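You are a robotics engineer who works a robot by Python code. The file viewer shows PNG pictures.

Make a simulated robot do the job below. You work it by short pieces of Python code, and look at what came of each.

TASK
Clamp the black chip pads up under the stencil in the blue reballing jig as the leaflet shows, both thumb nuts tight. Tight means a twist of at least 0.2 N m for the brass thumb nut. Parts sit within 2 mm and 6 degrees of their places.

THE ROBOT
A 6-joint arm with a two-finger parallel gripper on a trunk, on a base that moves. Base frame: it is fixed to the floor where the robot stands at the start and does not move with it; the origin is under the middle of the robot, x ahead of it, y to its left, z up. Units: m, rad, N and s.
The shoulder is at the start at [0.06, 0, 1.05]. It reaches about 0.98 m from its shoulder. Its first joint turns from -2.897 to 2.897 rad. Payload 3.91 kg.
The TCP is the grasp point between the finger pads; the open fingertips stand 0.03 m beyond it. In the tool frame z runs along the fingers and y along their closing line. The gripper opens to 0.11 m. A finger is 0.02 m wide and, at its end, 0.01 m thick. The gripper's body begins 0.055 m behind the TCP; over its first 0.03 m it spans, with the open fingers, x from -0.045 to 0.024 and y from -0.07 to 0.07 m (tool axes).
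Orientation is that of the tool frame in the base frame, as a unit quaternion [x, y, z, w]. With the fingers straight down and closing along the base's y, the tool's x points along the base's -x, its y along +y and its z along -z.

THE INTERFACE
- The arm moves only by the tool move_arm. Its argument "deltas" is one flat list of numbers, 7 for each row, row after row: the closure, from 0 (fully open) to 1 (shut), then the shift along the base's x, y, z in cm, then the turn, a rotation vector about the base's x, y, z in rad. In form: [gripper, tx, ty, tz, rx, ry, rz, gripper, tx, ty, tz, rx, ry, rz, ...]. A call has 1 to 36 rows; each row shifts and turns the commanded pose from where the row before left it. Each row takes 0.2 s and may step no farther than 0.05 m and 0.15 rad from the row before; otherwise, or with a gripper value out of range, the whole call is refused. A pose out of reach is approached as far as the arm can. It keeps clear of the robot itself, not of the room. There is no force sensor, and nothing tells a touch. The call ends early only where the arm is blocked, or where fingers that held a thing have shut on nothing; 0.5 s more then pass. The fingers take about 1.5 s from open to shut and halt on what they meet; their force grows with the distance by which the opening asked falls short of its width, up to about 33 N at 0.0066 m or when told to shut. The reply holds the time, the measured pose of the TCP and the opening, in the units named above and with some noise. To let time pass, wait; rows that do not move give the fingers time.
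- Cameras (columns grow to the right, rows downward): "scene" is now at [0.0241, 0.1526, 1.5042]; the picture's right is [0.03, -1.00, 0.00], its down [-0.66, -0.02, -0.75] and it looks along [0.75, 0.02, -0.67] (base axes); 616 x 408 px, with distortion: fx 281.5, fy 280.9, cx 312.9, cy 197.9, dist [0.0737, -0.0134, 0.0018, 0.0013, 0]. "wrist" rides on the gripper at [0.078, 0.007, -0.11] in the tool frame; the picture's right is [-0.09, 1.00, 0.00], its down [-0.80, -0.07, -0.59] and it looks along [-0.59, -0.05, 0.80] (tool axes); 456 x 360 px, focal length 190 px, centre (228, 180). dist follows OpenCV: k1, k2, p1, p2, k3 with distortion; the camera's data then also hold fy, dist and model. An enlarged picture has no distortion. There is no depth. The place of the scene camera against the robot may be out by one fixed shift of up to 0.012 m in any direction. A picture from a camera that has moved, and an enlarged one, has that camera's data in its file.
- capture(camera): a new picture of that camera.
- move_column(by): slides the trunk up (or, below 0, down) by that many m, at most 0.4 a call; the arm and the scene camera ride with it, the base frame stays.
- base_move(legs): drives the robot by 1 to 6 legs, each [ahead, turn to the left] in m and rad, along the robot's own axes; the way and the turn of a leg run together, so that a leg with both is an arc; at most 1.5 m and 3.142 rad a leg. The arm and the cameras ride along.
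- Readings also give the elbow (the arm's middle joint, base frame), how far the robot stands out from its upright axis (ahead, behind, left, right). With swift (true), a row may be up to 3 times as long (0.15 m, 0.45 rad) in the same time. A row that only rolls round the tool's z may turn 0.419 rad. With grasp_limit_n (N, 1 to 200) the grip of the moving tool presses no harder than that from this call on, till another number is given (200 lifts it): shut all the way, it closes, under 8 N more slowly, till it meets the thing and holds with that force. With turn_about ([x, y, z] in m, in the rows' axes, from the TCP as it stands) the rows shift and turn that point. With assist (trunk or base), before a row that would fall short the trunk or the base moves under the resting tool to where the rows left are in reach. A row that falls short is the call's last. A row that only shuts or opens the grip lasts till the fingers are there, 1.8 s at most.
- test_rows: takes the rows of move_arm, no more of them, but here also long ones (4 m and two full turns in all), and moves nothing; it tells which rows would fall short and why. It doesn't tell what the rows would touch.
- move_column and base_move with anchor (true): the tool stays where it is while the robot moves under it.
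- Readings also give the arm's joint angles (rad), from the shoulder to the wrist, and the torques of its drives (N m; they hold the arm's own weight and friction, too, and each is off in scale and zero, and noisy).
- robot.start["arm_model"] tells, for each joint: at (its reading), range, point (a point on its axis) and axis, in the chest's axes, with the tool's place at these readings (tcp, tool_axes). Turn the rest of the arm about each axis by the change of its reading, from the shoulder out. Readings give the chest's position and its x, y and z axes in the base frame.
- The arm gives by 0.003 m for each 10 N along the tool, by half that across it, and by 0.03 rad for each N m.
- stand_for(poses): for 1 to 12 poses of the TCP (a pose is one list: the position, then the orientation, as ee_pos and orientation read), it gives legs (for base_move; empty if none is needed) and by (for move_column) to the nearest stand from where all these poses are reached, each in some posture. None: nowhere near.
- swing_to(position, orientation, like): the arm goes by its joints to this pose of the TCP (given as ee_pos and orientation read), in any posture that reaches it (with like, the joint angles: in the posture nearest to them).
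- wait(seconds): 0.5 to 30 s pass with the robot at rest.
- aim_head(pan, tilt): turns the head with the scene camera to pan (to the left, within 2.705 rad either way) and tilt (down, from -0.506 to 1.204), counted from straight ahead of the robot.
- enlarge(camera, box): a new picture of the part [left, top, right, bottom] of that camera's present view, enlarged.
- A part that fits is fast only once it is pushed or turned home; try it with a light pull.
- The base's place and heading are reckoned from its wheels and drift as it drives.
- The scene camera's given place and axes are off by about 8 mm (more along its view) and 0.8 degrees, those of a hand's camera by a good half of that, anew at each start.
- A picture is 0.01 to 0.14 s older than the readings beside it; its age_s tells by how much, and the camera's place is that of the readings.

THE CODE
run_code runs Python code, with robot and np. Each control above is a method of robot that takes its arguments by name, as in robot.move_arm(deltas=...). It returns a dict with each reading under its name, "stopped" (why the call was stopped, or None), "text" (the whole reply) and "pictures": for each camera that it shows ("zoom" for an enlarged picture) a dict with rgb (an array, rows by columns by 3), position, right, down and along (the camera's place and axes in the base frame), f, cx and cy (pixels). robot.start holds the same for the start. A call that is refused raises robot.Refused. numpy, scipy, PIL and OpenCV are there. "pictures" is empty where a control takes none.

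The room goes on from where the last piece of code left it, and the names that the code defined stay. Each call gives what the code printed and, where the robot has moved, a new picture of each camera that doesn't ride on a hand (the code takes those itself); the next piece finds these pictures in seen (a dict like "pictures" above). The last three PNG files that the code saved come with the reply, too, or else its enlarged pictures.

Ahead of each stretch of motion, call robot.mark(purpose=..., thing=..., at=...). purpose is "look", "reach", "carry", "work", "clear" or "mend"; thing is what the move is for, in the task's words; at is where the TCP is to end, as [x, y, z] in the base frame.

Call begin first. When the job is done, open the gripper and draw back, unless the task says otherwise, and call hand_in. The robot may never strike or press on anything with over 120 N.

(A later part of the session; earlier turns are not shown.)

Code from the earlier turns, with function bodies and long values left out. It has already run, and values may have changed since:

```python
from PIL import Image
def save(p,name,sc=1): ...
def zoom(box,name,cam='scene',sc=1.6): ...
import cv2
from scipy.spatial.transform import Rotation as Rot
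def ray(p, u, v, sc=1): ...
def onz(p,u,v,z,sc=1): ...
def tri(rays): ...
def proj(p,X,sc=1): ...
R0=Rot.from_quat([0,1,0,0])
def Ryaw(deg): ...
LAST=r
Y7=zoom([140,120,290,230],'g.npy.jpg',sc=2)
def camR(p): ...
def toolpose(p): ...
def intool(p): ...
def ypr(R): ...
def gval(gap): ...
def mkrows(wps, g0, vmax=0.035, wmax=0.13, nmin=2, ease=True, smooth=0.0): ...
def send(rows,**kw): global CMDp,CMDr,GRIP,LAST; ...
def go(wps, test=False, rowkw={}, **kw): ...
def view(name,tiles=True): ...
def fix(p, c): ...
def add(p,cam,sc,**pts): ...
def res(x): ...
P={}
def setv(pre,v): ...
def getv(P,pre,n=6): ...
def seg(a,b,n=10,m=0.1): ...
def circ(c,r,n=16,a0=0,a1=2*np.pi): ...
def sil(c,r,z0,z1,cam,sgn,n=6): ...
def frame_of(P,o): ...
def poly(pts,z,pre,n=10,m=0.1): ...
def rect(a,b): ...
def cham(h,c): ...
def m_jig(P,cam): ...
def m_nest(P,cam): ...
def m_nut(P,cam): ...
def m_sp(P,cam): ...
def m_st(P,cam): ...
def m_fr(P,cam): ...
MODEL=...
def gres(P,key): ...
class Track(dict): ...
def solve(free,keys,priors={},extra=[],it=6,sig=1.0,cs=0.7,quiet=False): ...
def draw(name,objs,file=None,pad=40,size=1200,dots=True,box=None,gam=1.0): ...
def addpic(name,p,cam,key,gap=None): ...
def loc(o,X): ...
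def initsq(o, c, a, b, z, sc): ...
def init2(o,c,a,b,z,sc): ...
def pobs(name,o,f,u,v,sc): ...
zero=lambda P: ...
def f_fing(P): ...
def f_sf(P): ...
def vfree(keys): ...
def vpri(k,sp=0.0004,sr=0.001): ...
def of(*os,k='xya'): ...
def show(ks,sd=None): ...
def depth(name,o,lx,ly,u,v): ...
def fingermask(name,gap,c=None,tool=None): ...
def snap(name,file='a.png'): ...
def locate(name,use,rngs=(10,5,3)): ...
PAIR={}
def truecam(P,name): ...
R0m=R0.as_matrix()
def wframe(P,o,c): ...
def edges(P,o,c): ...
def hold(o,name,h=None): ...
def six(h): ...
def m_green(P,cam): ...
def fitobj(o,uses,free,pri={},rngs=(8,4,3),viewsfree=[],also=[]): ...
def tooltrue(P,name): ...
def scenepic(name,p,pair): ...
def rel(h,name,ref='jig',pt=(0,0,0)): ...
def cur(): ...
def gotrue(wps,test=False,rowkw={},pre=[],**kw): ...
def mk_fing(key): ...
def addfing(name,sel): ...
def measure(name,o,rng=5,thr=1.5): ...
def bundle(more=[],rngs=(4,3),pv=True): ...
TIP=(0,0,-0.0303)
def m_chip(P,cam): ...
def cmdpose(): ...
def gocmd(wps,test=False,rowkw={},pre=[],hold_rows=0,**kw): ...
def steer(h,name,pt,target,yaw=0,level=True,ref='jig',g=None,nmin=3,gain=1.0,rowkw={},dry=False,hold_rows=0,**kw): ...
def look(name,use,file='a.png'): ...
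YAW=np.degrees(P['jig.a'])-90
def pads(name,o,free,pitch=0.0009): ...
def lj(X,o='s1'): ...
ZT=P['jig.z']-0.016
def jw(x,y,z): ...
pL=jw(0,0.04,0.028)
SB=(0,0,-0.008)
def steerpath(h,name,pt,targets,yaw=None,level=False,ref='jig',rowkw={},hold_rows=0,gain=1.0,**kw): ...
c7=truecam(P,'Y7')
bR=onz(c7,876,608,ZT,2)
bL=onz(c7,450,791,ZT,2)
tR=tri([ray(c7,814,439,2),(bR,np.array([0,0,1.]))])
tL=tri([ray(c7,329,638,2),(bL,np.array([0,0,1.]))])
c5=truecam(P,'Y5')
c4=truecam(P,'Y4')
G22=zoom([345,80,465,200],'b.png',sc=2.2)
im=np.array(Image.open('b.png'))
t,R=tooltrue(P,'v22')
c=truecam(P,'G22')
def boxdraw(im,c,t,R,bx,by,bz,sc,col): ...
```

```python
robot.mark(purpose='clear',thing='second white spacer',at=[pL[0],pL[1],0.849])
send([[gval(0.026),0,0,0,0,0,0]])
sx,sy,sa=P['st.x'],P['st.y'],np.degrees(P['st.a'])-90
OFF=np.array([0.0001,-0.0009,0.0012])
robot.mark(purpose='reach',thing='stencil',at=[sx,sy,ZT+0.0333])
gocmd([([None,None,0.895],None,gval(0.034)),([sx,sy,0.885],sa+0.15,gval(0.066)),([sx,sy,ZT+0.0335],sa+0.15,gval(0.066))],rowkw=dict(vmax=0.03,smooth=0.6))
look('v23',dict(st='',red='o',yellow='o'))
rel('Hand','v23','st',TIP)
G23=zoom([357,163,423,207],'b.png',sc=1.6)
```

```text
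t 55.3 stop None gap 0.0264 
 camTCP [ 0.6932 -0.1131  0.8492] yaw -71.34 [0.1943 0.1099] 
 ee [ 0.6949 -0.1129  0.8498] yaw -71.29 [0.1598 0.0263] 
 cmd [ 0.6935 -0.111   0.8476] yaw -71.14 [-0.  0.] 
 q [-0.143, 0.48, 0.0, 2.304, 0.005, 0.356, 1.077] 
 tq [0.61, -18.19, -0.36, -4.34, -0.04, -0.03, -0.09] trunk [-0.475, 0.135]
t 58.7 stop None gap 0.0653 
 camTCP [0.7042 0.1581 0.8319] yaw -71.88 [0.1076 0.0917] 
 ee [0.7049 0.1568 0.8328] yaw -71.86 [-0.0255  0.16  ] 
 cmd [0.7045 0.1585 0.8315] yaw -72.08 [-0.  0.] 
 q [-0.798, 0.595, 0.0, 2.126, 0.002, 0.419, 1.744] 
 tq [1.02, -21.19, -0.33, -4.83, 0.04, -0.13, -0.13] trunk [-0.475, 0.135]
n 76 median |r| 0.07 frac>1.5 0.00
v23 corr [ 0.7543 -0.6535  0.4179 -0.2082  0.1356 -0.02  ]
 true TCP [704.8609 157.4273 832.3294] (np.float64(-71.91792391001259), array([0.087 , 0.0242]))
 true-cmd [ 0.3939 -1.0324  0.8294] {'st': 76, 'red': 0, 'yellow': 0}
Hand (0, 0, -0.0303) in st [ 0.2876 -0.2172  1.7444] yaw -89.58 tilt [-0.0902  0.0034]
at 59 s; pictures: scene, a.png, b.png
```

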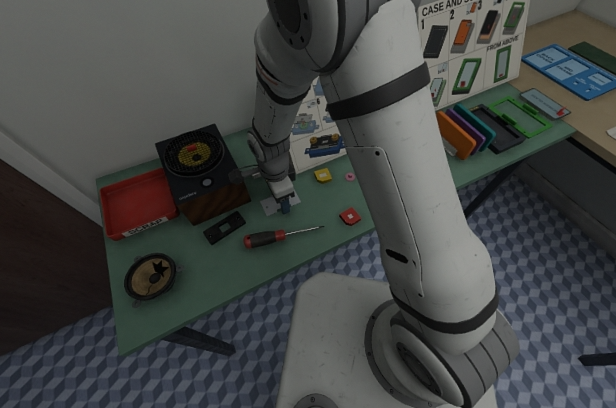

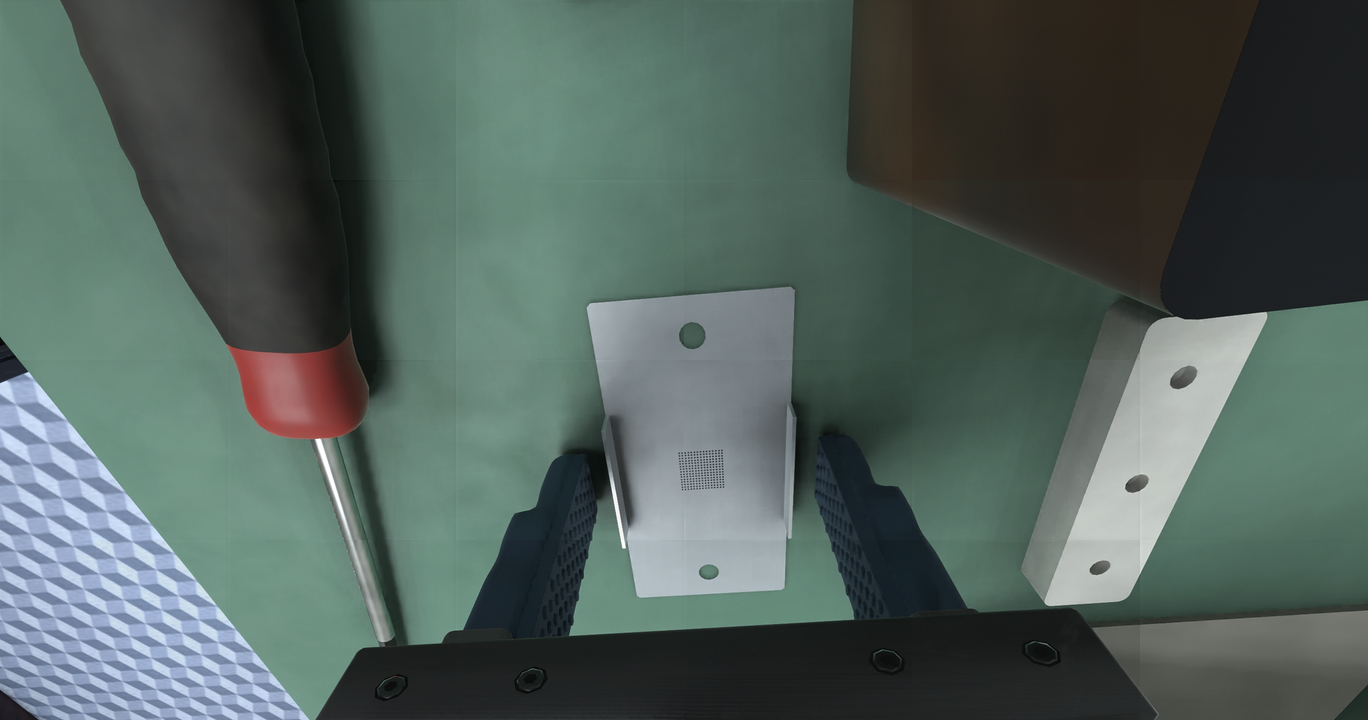

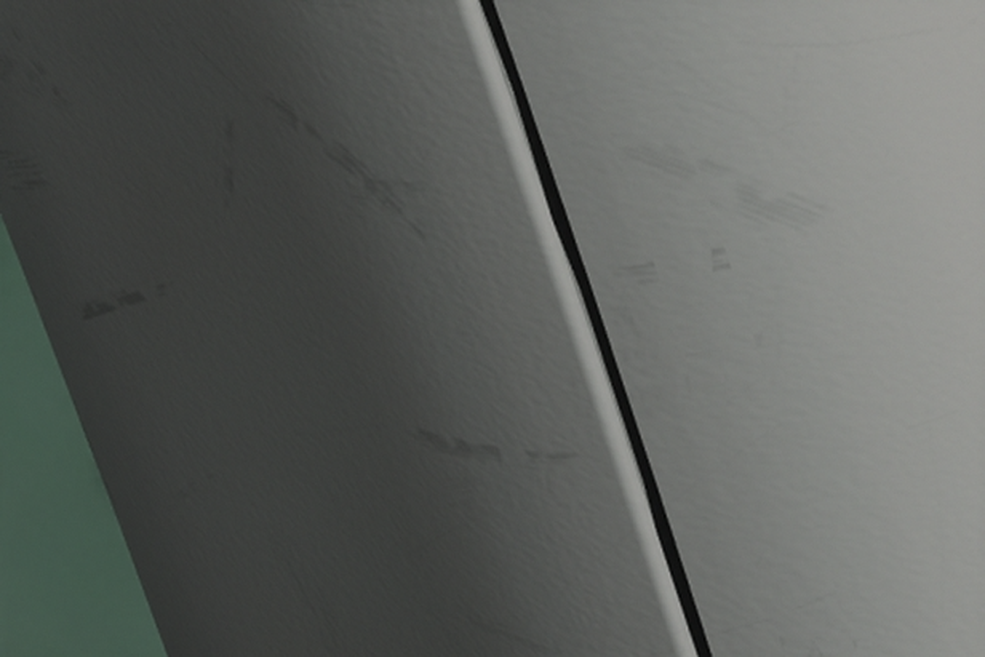

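```python
hold('st','v23')
send([[1,0,0,0,0,0,0]],grasp_limit_n=12)
JX,JY=P['jig.x'],P['jig.y'];YAW=np.degrees(P['jig.a'])-90
robot.mark(purpose='carry',thing='stencil',at=[JX,JY,0.8565])
if 0.049<LAST['finger_gap']<0.054:
    gocmd([([None,None,0.897],None,1),([JX,JY,0.897],YAW+0.15,1),([JX,JY,0.8795],YAW+0.15,1)],rowkw=dict(vmax=0.03,smooth=0.5),hold_rows=2)
    look('v24',dict(jig='o1',n1='h'))
    G24=zoom([357,158,423,202],'b.png',sc=1.6)
```

```text
Hst.x=-0.22  Hst.y=-0.29  Hst.z=-32.04  Hst.a=89.58  Hst.rx=-0.09  Hst.ry=0.00
t 60.6 stop None gap 0.0514 
 camTCP [0.7036 0.157  0.8312] yaw -71.94 [-0.0117 -0.0515] 
 ee [0.7054 0.1568 0.8325] yaw -71.86 [-0.0928  0.0672] 
 cmd [0.7045 0.1585 0.8315] yaw -72.08 [-0.  0.] 
 q [-0.796, 0.597, 0.0, 2.124, 0.003, 0.421, 1.742] 
 tq [0.63, -20.91, -0.38, -5.08, -0.04, -0.12, -0.1] trunk [-0.475, 0.135]
t 64.1 stop None gap 0.0514 
 camTCP [ 0.708  -0.149   0.8785] yaw -70.78 [-0.0432  0.1915] 
 ee [ 0.7078 -0.1493  0.8821] yaw -70.78 [-0.1869  0.1328] 
 cmd [ 0.7069 -0.1486  0.8783] yaw -71.02 [-0.  0.] 
 q [-0.059, 0.433, 0.0, 2.236, 0.003, 0.475, 0.986] 
 tq [0.36, -19.05, -0.4, -5.2, -0.13, -0.11, -0.05] trunk [-0.475, 0.135]
n 23 median |r| 0.08 frac>1.5 0.00
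v24 corr [-0.5211  0.0047  1.2556 -0.2219 -0.3434 -0.4691]
 true TCP [ 707.3596 -149.0681  879.7881] (np.float64(-70.84191779937385), array([-0.0362,  0.1232]))
 true-cmd [ 0.4929 -0.4951  1.4881] {'jig': 14, 'n1': 9}
at 64 s; pictures: scene, a.png, b.png
```

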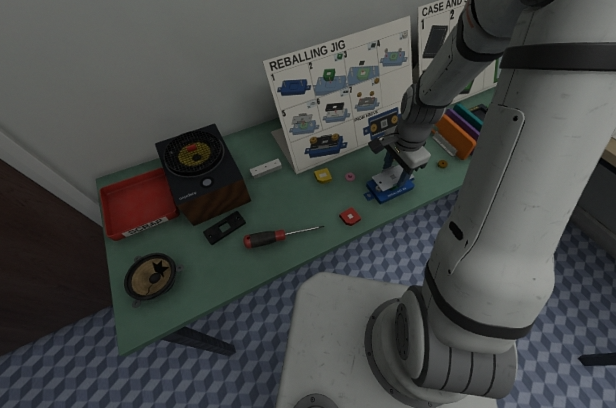

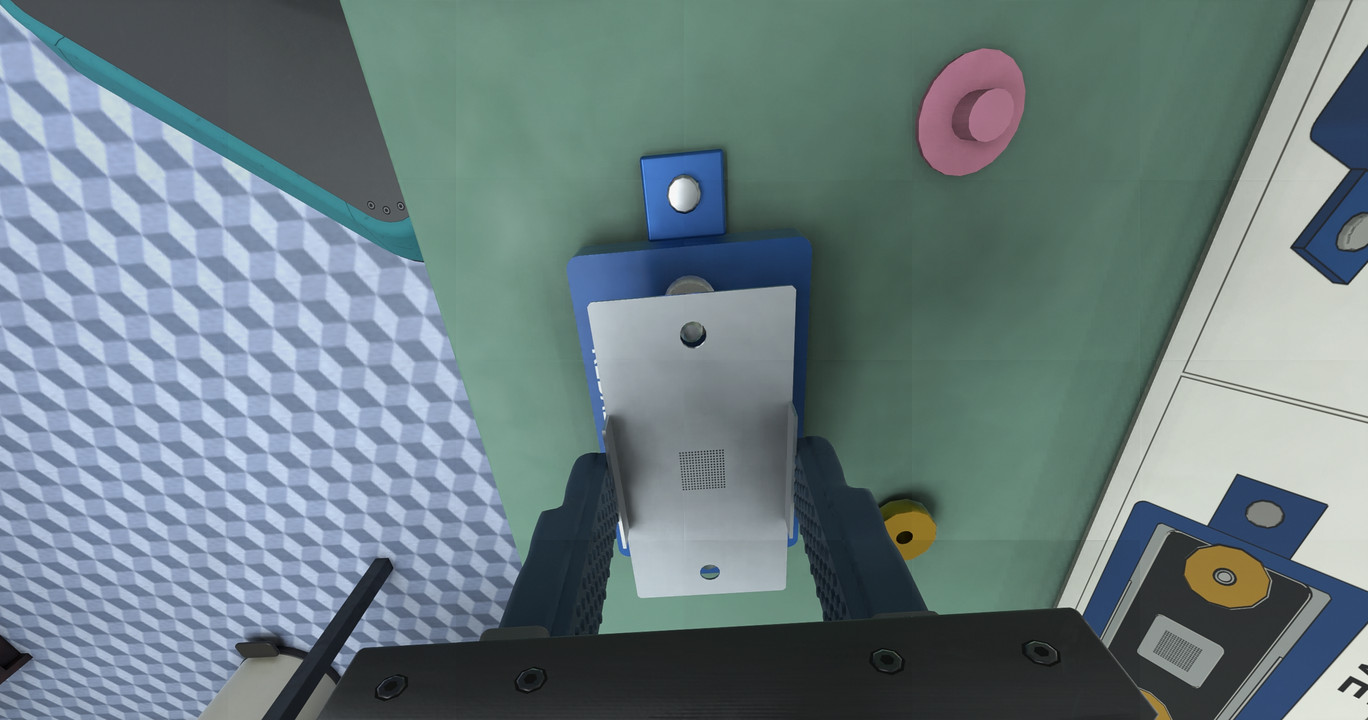

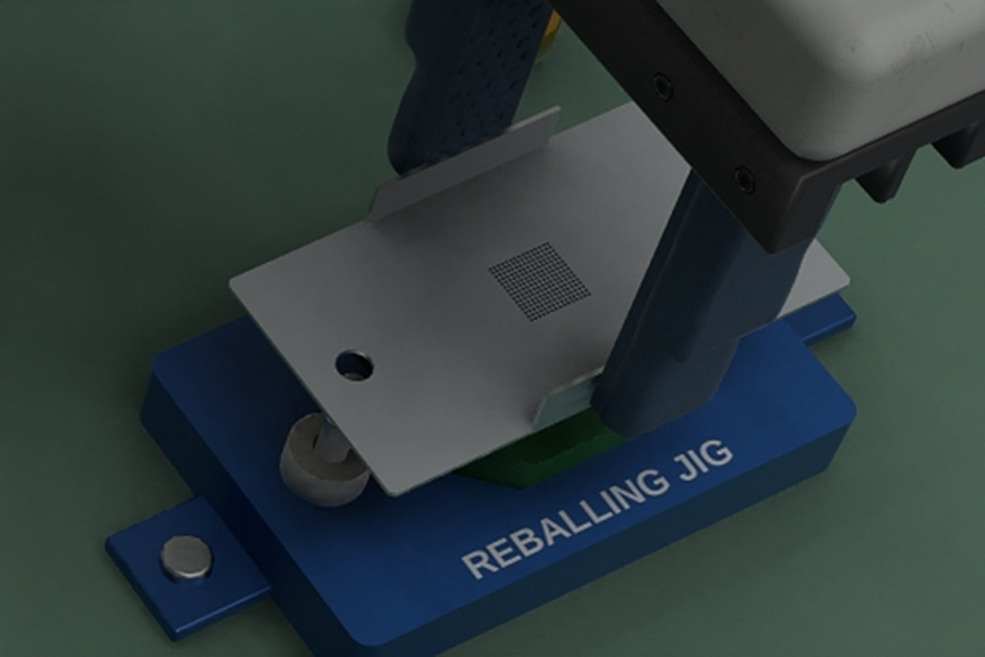

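```python
x,e=tri([ray(truecam(P,'v11'),1041,113,.5),ray(truecam(P,'v20'),960,271,.5)]);print(x,e)
P.update({'pk.x':x[0],'pk.y':x[1],'pk.z':x[2],'pkr':0.005,'pkR':0.0135,'pkz':-0.013})
MODEL['pk']=lambda P,cam:{'h':circ((0,0,0),P['pkr'],24),'o':circ((0,0,P['pkz']),P['pkR'],24)}
print(loc('pk',onz(truecam(P,'v11'),1035,38,x[2]-0.013,.5)))
fitobj('pk',dict(v11='h',v12='h',v13='h',v20='h',v21='h',v22='h'),['pk.x','pk.y','pk.z','pkr'],rngs=(6,3,2))
locate('v24',dict(jig='o0 o1 o2',n1='h',pk='h'),rngs=(6,3,2))
scenepic('G24',G24,'v24'); locate('G24',dict(jig='o1 o2'))
P['Hst.y']=0;P['Hst.a']=np.pi/2
fitobj('Hst',dict(v24='e s',G24='eL s0 s2'),six('Hst'),rngs=(8,3,2),viewsfree=['v24'],also=[('v24','jig'),('v24','n1'),('v24','pk')])
def holes(h,name,z):
    a,_=rel(h,name,'jig',(0,P['ps'],z));b,_=rel(h,name,'jig',(0,-P['ps'],z))
holes('Hst','v24',-0.001)
draw('v24',['Hst','jig','pk'],'a.png');draw('G24',['Hst','jig'],'b.png',gam=0.7,size=1000);
```

```text
[ 0.7575 -0.0477  0.8137] [np.float64(9.694154289582279e-05), np.float64(9.694154289585603e-05)]
[-0.0033  0.0133 -0.013 ]
n 140 median |r| 0.21 frac>1.5 0.00
pk.x=756.94(0.06)  pk.y=-48.11(0.01)  pk.z=815.25(0.12)  pkr=5.47(0.01)
n 63 median |r| 0.12 frac>1.5 0.00
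v24 corr [-0.4848  0.0134  1.2204 -0.3883 -0.222  -0.7996]
 true TCP [ 707.3958 -149.0594  879.7528] (np.float64(-70.86087056720187), array([-0.0431,  0.1137]))
n 28 median |r| 0.05 frac>1.5 0.00
G24 corr [-0.0409 -0.0148  0.01    0.0499 -0.1956  0.0364]
n 129 median |r| 0.13 frac>1.5 0.00
Hst.x=-0.54(0.06)  Hst.y=0.01(0.04)  Hst.z=-31.52(0.12)  Hst.a=89.68(0.04)  Hst.rx=0.21(0.26)  Hst.ry=-0.01(0.09)
Hst (0, np.float64(0.03996503339555586), -0.001) in jig [ 0.478  40.8287 32.1024] yaw 0.09 tilt [-0.2126 -0.1088]
Hst (0, np.float64(-0.03996503339555586), -0.001) in jig [  0.5973 -39.1011  31.9511] yaw 0.09 tilt [-0.2126 -0.1088]
a.png origin 1100 62 scale 1.0239
b.png origin 35 14 scale 1.8727
at 64 s; pictures: a.png, b.png
```

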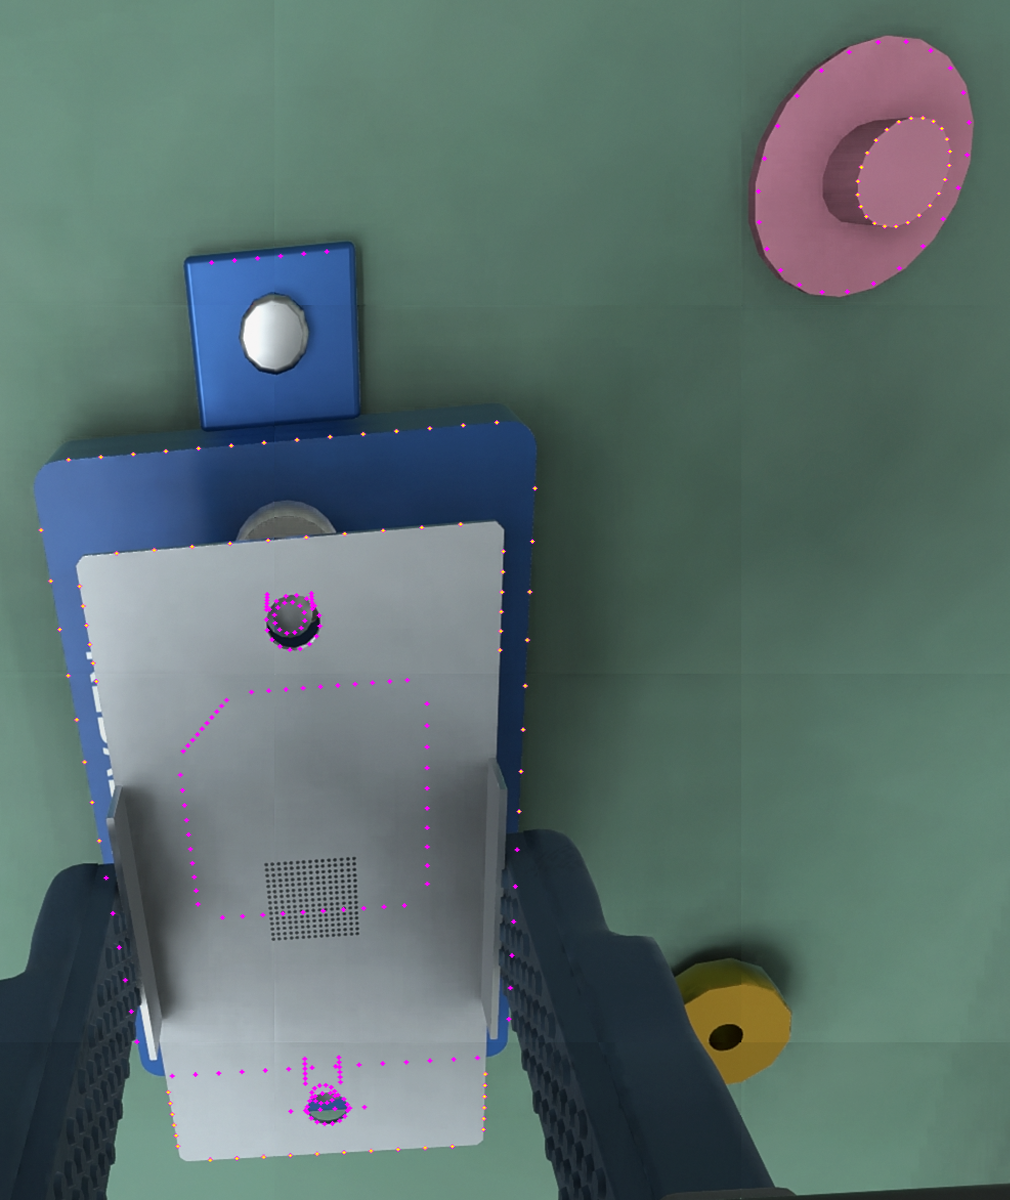

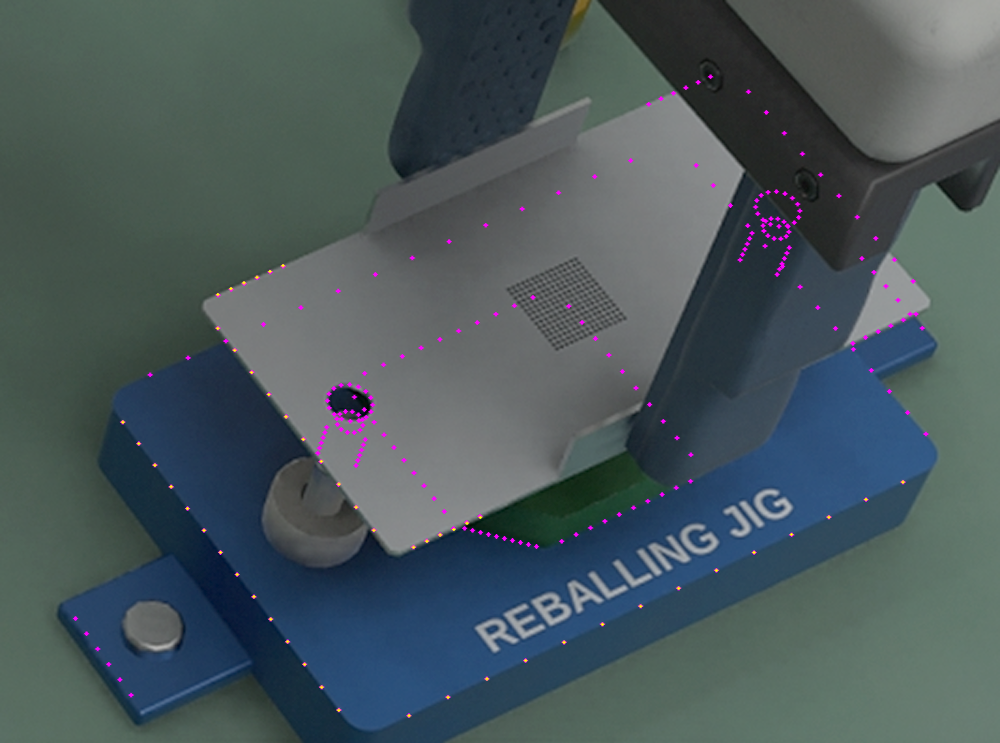

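```python
STB=(0,0,-0.001)
steer('Hst','v24',STB,(0,0,0.0283),level=False,hold_rows=1)
LM=dict(jig='o0 o1 o2',n1='h',pk='h')
look('v25',LM,None);holes('Hst','v25',-0.001)
draw('v25',['Hst'],'a.png',size=900,dots=False);
```

```text
steer [-0.2326 -0.991  -3.7268] [-0.      0.     -0.0851]
t 65.1 stop None gap 0.0514 
 camTCP [ 0.7064 -0.1497  0.8749] yaw -70.81 [-0.0881  0.1585] 
 ee [ 0.7055 -0.1505  0.876 ] yaw -70.78 [-0.0934  0.0664] 
 cmd [ 0.7066 -0.1496  0.8746] yaw -71.10 [-0.  0.] 
 q [-0.056, 0.442, 0.0, 2.239, 0.003, 0.463, 0.984] 
 tq [0.57, -18.34, -0.42, -5.25, -0.07, -0.03, -0.07] trunk [-0.475, 0.135]
n 68 median |r| 0.12 frac>1.5 0.00
v25 corr [-0.1848 -0.1391  1.111  -1.2504 -0.8486 -0.7072]
 true TCP [ 706.0778 -149.8834  875.972 ] (np.float64(-70.87970217016013), array([-0.0522,  0.0314]))
 true-cmd [-0.5564 -0.3194  1.3988] {'jig': 31, 'n1': 13, 'pk': 24}
Hst (0, np.float64(0.03996503339555586), -0.001) in jig [-1.035  40.4268 28.2815] yaw 0.07 tilt [-0.1667 -0.0375]
Hst (0, np.float64(-0.03996503339555586), -0.001) in jig [ -0.9421 -39.5032  28.2294] yaw 0.07 tilt [-0.1667 -0.0375]
a.png origin 1137 534 scale 1.2857
at 65 s; pictures: scene, a.png
```

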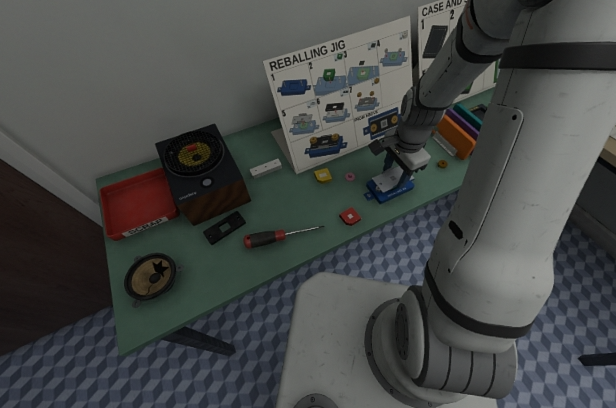

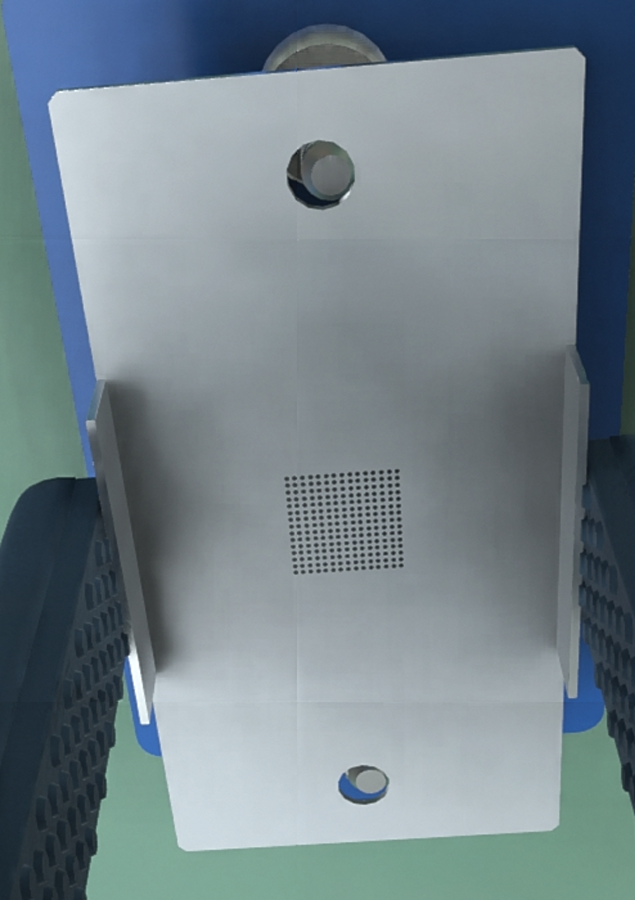

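```python
steerpath('Hst','v25',STB,[((-0.00015,0.00005,0.0281),2),((-0.00015,0.00005,0.0235),4)])
look('v26',LM,None)
fitobj('Hst',dict(v26='e s'),['Hst.x','Hst.ry'],rngs=(8,3,2));holes('Hst','v26',-0.001)
draw('v26',['Hst'],'a.png',size=900,dots=False);
```

```text
steer [ 0.9264 -0.1207 -0.1555] [-0.  0.  0.]
steer [ 0.9264 -0.1207 -4.7555] [-0.  0.  0.]
t 66.5 stop None gap 0.0514 
 camTCP [ 0.7081 -0.1504  0.8706] yaw -70.92 [-0.1624  0.012 ] 
 ee [ 0.7082 -0.1496  0.8711] yaw -70.78 [-0.1869  0.1328] 
 cmd [ 0.7076 -0.1497  0.8698] yaw -71.10 [-0.  0.] 
 q [-0.058, 0.454, 0.0, 2.236, 0.003, 0.454, 0.984] 
 tq [0.53, -18.46, -0.31, -5.47, -0.04, -0.09, -0.06] trunk [-0.475, 0.135]
n 63 median |r| 0.15 frac>1.5 0.00
v26 corr [-0.312   0.3989  0.9316  0.1438 -0.5236  1.017 ]
 true TCP [ 707.6572 -150.065   871.5624] (np.float64(-70.89476201110975), array([-0.1452, -0.0355]))
 true-cmd [ 0.0967 -0.3803  1.7446] {'jig': 28, 'n1': 11, 'pk': 24}
n 44 median |r| 0.09 frac>1.5 0.00
Hst.x=-0.54(0.03)  Hst.ry=-0.01(0.08)
Hst (0, np.float64(0.03996503339555586), -0.001) in jig [ 0.3509 39.7321 23.8469] yaw 0.05 tilt [-0.0571 -0.0018]
Hst (0, np.float64(-0.03996503339555586), -0.001) in jig [  0.4228 -40.1979  23.8444] yaw 0.05 tilt [-0.0571 -0.0018]
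a.png origin 1137 534 scale 1.2857
at 67 s; pictures: scene, a.png
```

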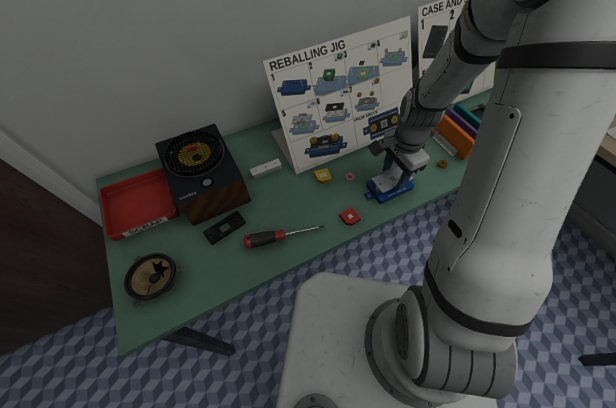

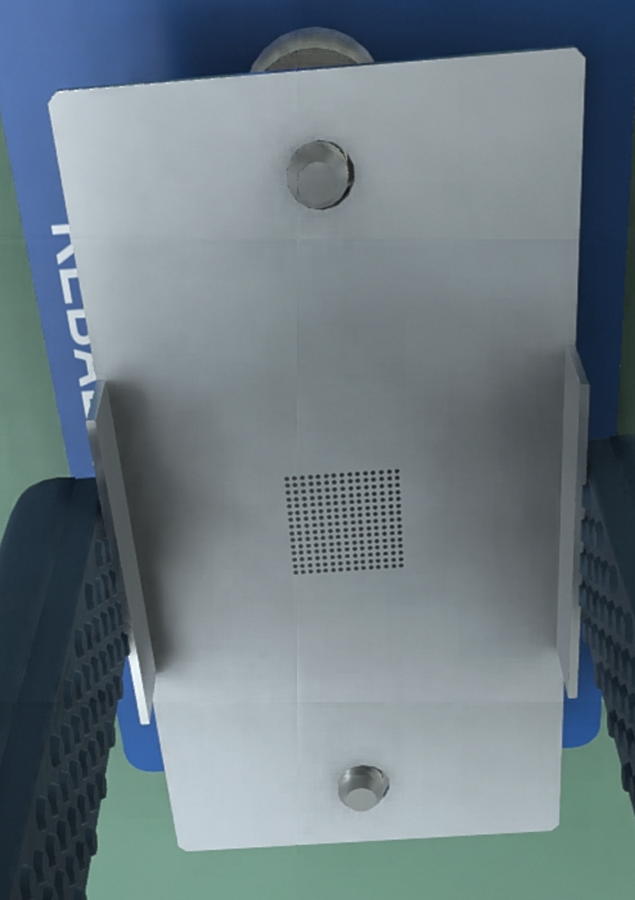

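```python
steer('Hst','v26',STB,(0.0001,0,0.0080),yaw=None,level=False,rowkw=dict(vmax=0.005))
look('v27',LM,None)
fitobj('Hst',dict(v27='e s'),['Hst.x','Hst.ry'],rngs=(8,3,2));holes('Hst','v27',-0.001)
draw('v27',['Hst','jig'],'a.png',size=900,dots=False);G27=zoom([357,158,423,202],'b.png',sc=1.6)
```

```text
steer [ -0.3465   0.1284 -15.8456] [-0.  0.  0.]
t 68.0 stop None gap 0.0514 
 camTCP [ 0.7066 -0.1509  0.8547] yaw -71.02 [-0.0667  0.1527] 
 ee [ 0.7085 -0.1511  0.8547] yaw -70.78 [-0.0271  0.1598] 
 cmd [ 0.7072 -0.1496  0.854 ] yaw -71.10 [-0.  0.] 
 q [-0.056, 0.492, 0.0, 2.239, 0.005, 0.412, 0.981] 
 tq [0.13, -16.74, -0.27, -3.73, 0.04, 0.03, -0.12] trunk [-0.475, 0.135]
n 63 median |r| 0.13 frac>1.5 0.00
v27 corr [ 0.4527  0.2064  1.0694 -0.0381  0.4691  2.6416]
 true TCP [ 706.9748 -150.7197  855.7454] (np.float64(-70.90029074297804), array([-0.1067,  0.0948]))
 true-cmd [-0.2392 -1.1634  1.7733] {'jig': 26, 'n1': 13, 'pk': 24}
n 44 median |r| 0.12 frac>1.5 0.02
Hst.x=-0.54(0.03)  Hst.ry=-0.12(0.09)
Hst (0, np.float64(0.03996503339555586), -0.001) in jig [-0.4571 39.393   8.0329] yaw 0.05 tilt [-0.1361 -0.0047]
Hst (0, np.float64(-0.03996503339555586), -0.001) in jig [ -0.3931 -40.5371   8.0265] yaw 0.05 tilt [-0.1361 -0.0047]
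a.png origin 1075 263 scale 0.8946
at 68 s; pictures: scene, a.png, b.png
```

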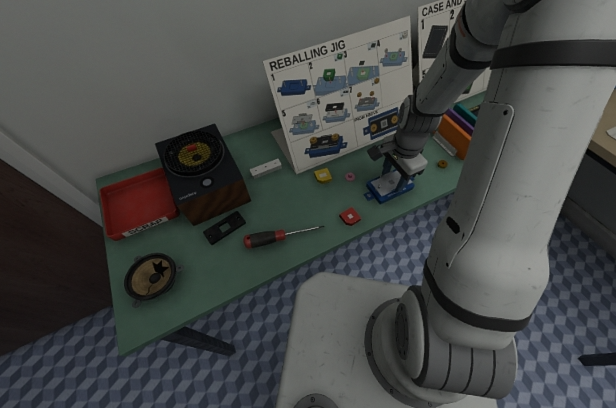

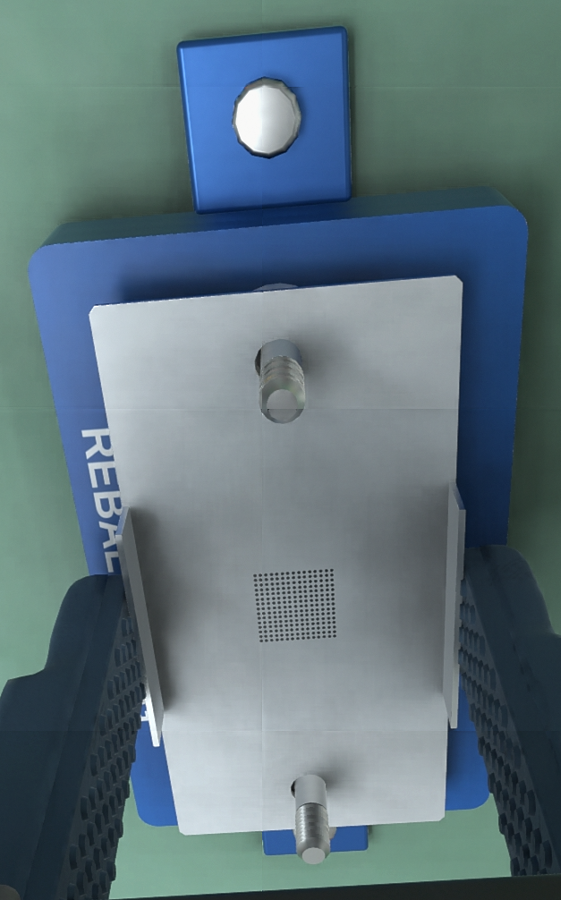

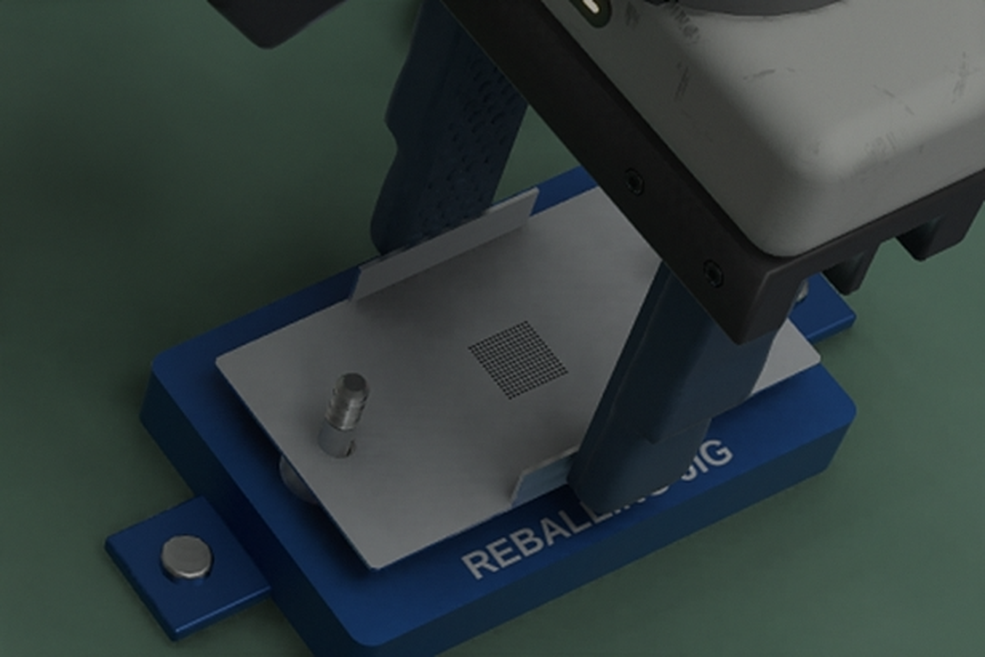

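```python
P['frb']=0.0215
fitobj('fr',dict(Y5='o0 o1 o3 w2 w3',v19='o0 hL'),['fr.x','fr.y','fr.a','fra','frb','frw'],rngs=(6,3,2))
TILT=9
def Rtilt(yaw): return Rot.from_euler('z',yaw,degrees=True)*Rot.from_euler('y',-TILT,degrees=True)*R0
fa=np.degrees(P['fr.a']);t,R=frame_of(P,'fr');Rf=Rtilt(fa+0.15)
tip=t+R@np.array([-0.004,0,0]);tip[2]=ZT+0.0036;tcp=tip-Rf.apply([0,0,0.0303]);print(tcp)
robot.mark(purpose='clear',thing='stencil',at=[JX,JY,0.856])
send([[gval(0.064),0,0,0,0,0,0]])
OFF=np.array([0.0004,-0.001,0.0007])
robot.mark(purpose='reach',thing='black clamp frame',at=list(tcp))
wps=[([None,None,0.90],None,gval(0.068)),([tcp[0]-0.004,tcp[1]-0.002,0.90],Rf,0),(tcp,Rf,0)]
rows=gocmd(wps,rowkw=dict(vmax=0.03,smooth=0.6),test=True)
gocmd(wps,rowkw=dict(vmax=0.03,smooth=0.6))
look('v28',dict(fr='o0 h w2 w1 w3'))
rel('Hand','v28','fr',TIP)
G28=zoom([170,170,290,250],'b.png',sc=1.6)
```

```text
n 64 median |r| 0.24 frac>1.5 0.08
fr.x=646.89(0.09)  fr.y=305.10(0.08)  fr.a=30.40(0.13)  fra=50.00(0.06)  frb=21.59(0.11)  frw=12.03(0.10)
[0.6394 0.3007 0.8327]
t 68.7 stop None gap 0.0644 
 camTCP [ 0.7059 -0.1502  0.8535] yaw -71.44 [0.0208 0.1056] 
 ee [ 0.7073 -0.1506  0.8539] yaw -71.20 [0.0402 0.2531] 
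 cmd [ 0.7072 -0.1496  0.854 ] yaw -71.10 [-0.  0.] 
 q [-0.056, 0.494, 0.0, 2.239, 0.005, 0.41, 0.99] 
 tq [0.52, -19.59, -0.27, -4.49, -0.1, -0.05, -0.05] trunk [-0.475, 0.135]
21 every row is in reach
t 73.3 stop None gap 0.1092 
 camTCP [0.6388 0.3015 0.8323] yaw 30.46 [7.3992 4.3584] 
 ee [0.6399 0.3011 0.8332] yaw 30.36 [7.3754 4.2517] 
 cmd [0.639  0.3017 0.832 ] yaw 30.55 [7.7186 4.5562] 
 q [-1.152, 0.611, 0.0, 2.1, -0.159, 0.291, 0.464] 
 tq [0.88, -22.4, -0.42, -4.8, -0.08, -0.26, -0.08] trunk [-0.475, 0.135]
n 62 median |r| 0.16 frac>1.5 0.00
v28 corr [ 1.3476 -0.1124 -0.6516 -0.2697 -0.8802  1.5053]
 true TCP [640.2421 301.3081 831.6835] (np.float64(30.518458497166556), array([7.4324, 4.295 ]))
 true-cmd [ 1.2795 -0.3564 -0.3434] {'fr': 62}
Hand (0, 0, -0.0303) in fr [-3.1162  0.0674 -5.4745] yaw 0.12 tilt [-8.584  0.057]
at 73 s; pictures: scene, a.png, b.png
```

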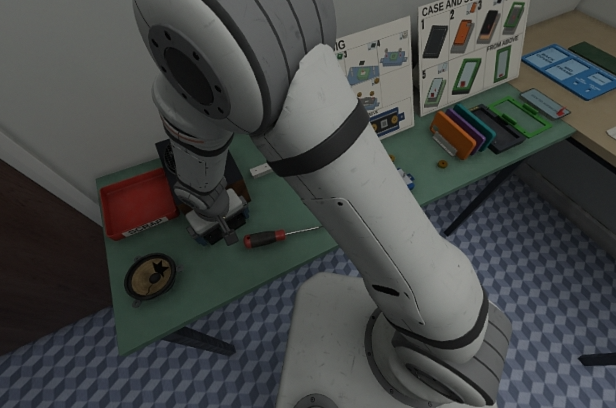

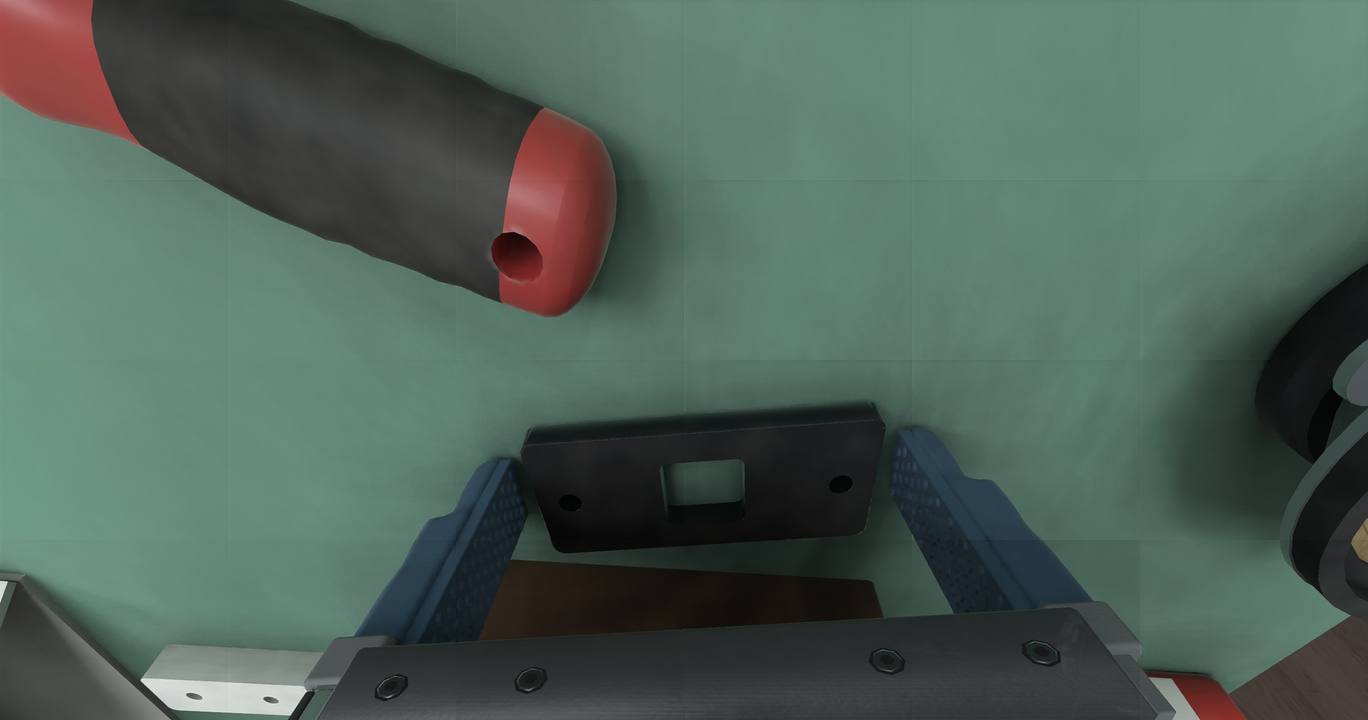

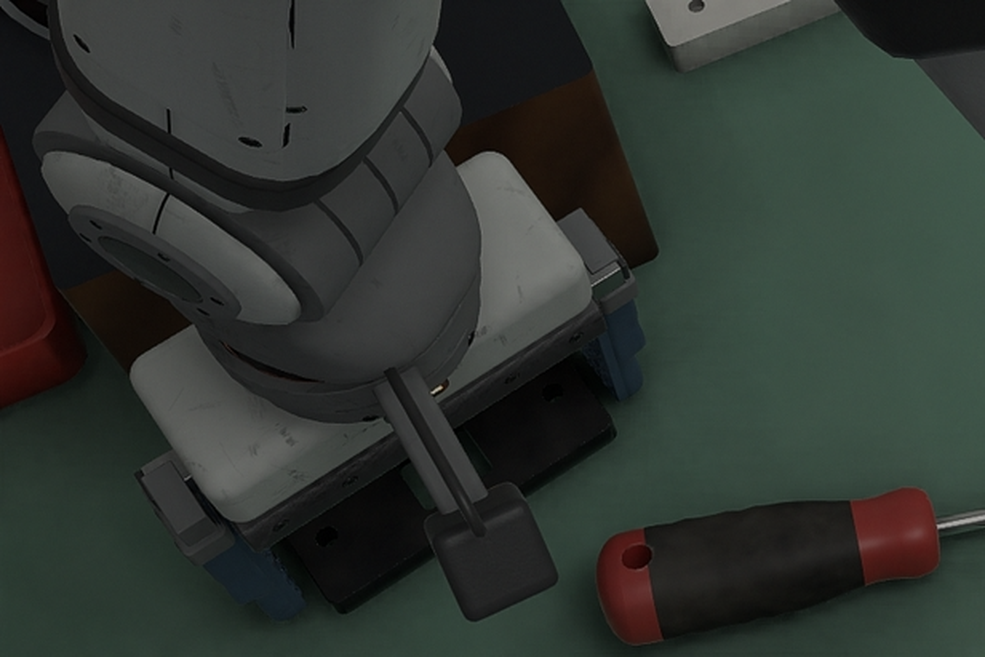

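```python
hold('fr','v28','Hplate');P['Hplate.y']=0;P['Hplate.a']=0
send([[1,0,0,0,0,0,0]],grasp_limit_n=25)
FB=(0,0,-0.008)
Rj=Rtilt(np.degrees(P['jig.a'])+0.1);th,Rh=frame_of(P,'Hplate')
tcp=jw(0,0,0.032)-(Rj.as_matrix()@R0m.T)@(th+Rh@np.array(FB));print(tcp)
OFF=np.array([0.0,-0.0005,0.0015])
robot.mark(purpose='carry',thing='black clamp frame',at=[tcp[0],tcp[1],tcp[2]-0.023])
if 0.096<LAST['finger_gap']<0.102:
    p=cmdpose()[0]
    gocmd([([p[0]-0.006,p[1]-0.003,0.898],None,1),([tcp[0],tcp[1],0.898],Rj,1),(tcp,Rj,1)],rowkw=dict(vmax=0.03,smooth=0.5),hold_rows=2)
    look('v29',dict(jig='o2',n1='h',n2='h',pk='h',red='o'))
    G29=zoom([357,158,423,202],'b.png',sc=1.6)
```

```text
Hplate.x=3.90  Hplate.y=-0.08  Hplate.z=-25.35  Hplate.a=-0.11  Hplate.rx=0.07  Hplate.ry=8.62
t 74.5 stop None gap 0.1 
 camTCP [0.6387 0.3015 0.8325] yaw 30.44 [7.3701 4.341 ] 
 ee [0.6397 0.3011 0.8333] yaw 30.33 [7.2602 4.2164] 
 cmd [0.639  0.3017 0.832 ] yaw 30.55 [7.7186 4.5562] 
 q [-1.152, 0.611, 0.0, 2.1, -0.159, 0.291, 0.464] 
 tq [0.59, -22.06, -0.39, -5.68, -0.15, -0.3, -0.05] trunk [-0.475, 0.135]
[ 0.6995 -0.152   0.8796]
t 79.2 stop None gap 0.1 
 camTCP [ 0.7019 -0.1525  0.8787] yaw 18.87 [8.3569 3.0906] 
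 ee [ 0.7019 -0.1529  0.8803] yaw 18.83 [8.4395 2.9056] 
 cmd [ 0.6995 -0.1515  0.8781] yaw 18.83 [8.4831 2.8935] 
 q [0.002, 0.393, 0.0, 2.332, 0.319, 0.307, -0.937] 
 tq [0.75, -17.71, -0.29, -5.52, -0.08, -0.05, -0.05] trunk [-0.475, 0.135]
n 118 median |r| 0.12 frac>1.5 0.00
v29 corr [-1.9211 -0.1742  0.2456  0.0184 -2.151  -0.1642]
 true TCP [ 699.9896 -152.7612  878.9862] (np.float64(18.838769766150506), array([8.4683, 3.0304]))
 true-cmd [ 0.4709 -1.2368  0.8545] {'jig': 14, 'n1': 20, 'n2': 20, 'pk': 14, 'red': 50}
at 79 s; pictures: scene, a.png, b.png
```

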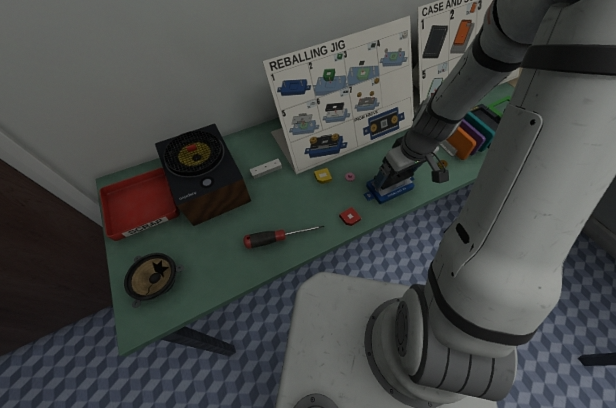

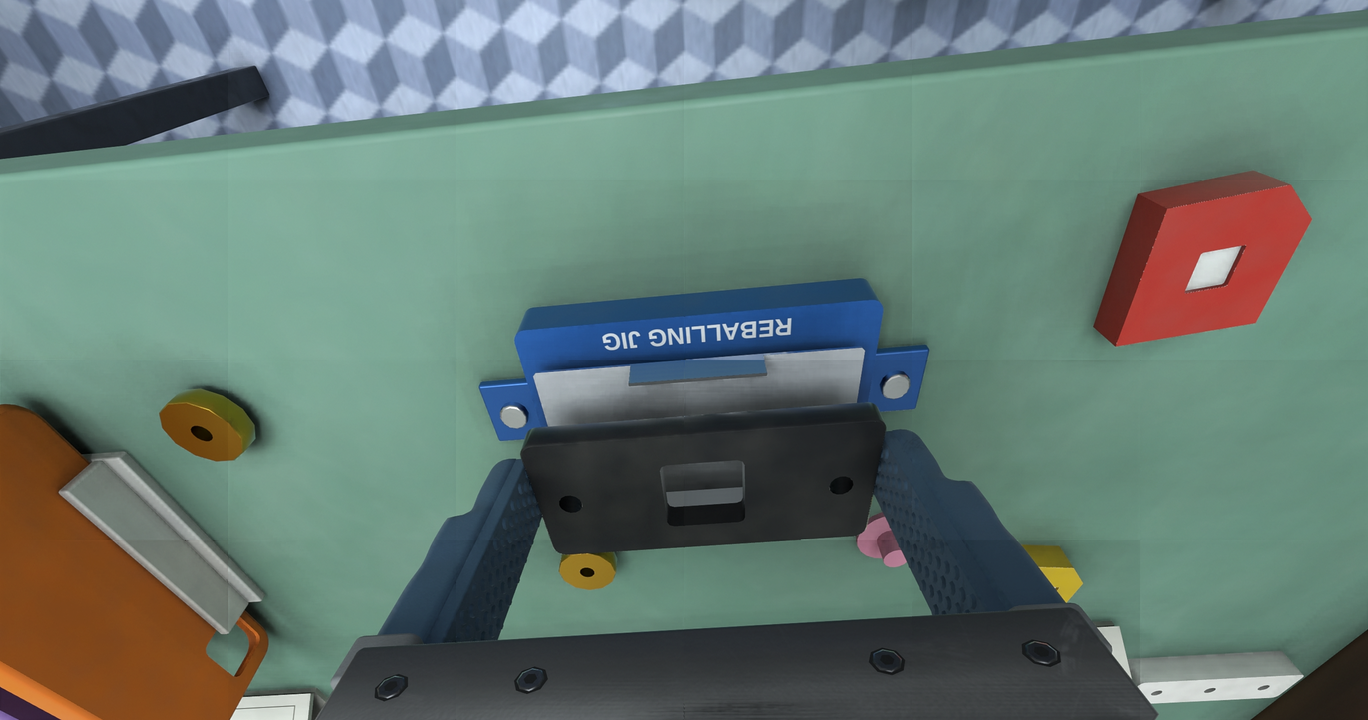

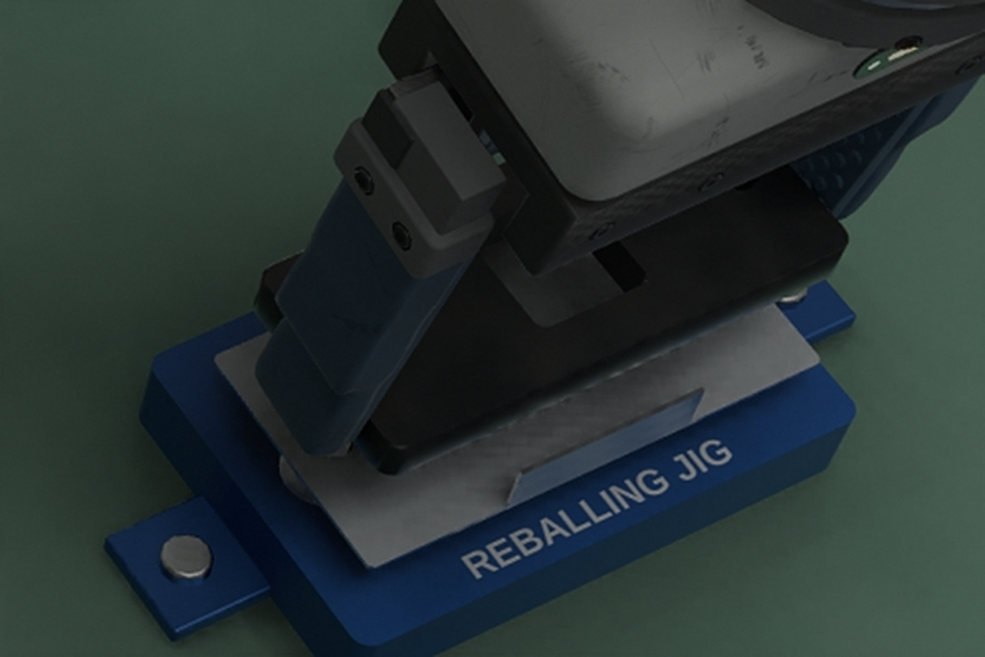

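```python
P['frt']=0.008
def m_fr(P,cam):
    E=poly(rect(P['frb'],P['fra']),0,'o',12,0.12); E.update(poly(rect(P['frw'],P['frw']),0,'w',6,0.2))
    E.update(poly(rect(P['frb'],P['fra']),-P['frt'],'b',12,0.12)); E.update(poly(rect(P['frw'],P['frw']),-P['frt'],'v',6,0.2))
    E.update({'hL':circ((0,P['ps'],0),P['frr']),'hR':circ((0,-P['ps'],0),P['frr'])}); return E
MODEL['fr']=MODEL['Hplate']=m_fr
scenepic('G29',G29,'v29'); locate('G29',dict(jig='o1 o2'))
fitobj('Hplate',dict(v29='o0 h w2 v0 b2',G29='w2 w1 o3 v3'),six('Hplate')+['frt','frb','frr'],rngs=(6,3,2))
holes('Hplate','v29',-P['frt'])
draw('v29',['Hplate','jig'],'a.png',gam=0.6);draw('G29',['Hplate'],'b.png',gam=0.55,size=1000);
```

```text
n 28 median |r| 0.07 frac>1.5 0.00
G29 corr [ 0.0053  0.0073 -0.0014 -0.0541  0.0389  0.0729]
n 76 median |r| 0.28 frac>1.5 0.01
Hplate.x=4.01(0.09)  Hplate.y=0.02(0.11)  Hplate.z=-24.91(0.14)  Hplate.a=-0.15(0.36)  Hplate.rx=-0.08(0.47)  Hplate.ry=9.11(0.37)  frt=8.93(0.20)  frb=21.81(0.16)  frr=3.38(0.03)
Hplate (0, np.float64(0.03996503339555586), np.float64(-0.008929095913934886)) in jig [ 0.2289 39.1929 30.9299] yaw -0.04 tilt [ 0.0776 -0.0574]
Hplate (0, np.float64(-0.03996503339555586), np.float64(-0.008929095913934886)) in jig [  0.1676 -40.7372  30.8499] yaw -0.04 tilt [ 0.0776 -0.0574]
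a.png origin 927 562 scale 1.2461
b.png origin 123 17 scale 2.2624
at 79 s; pictures: a.png, b.png
```

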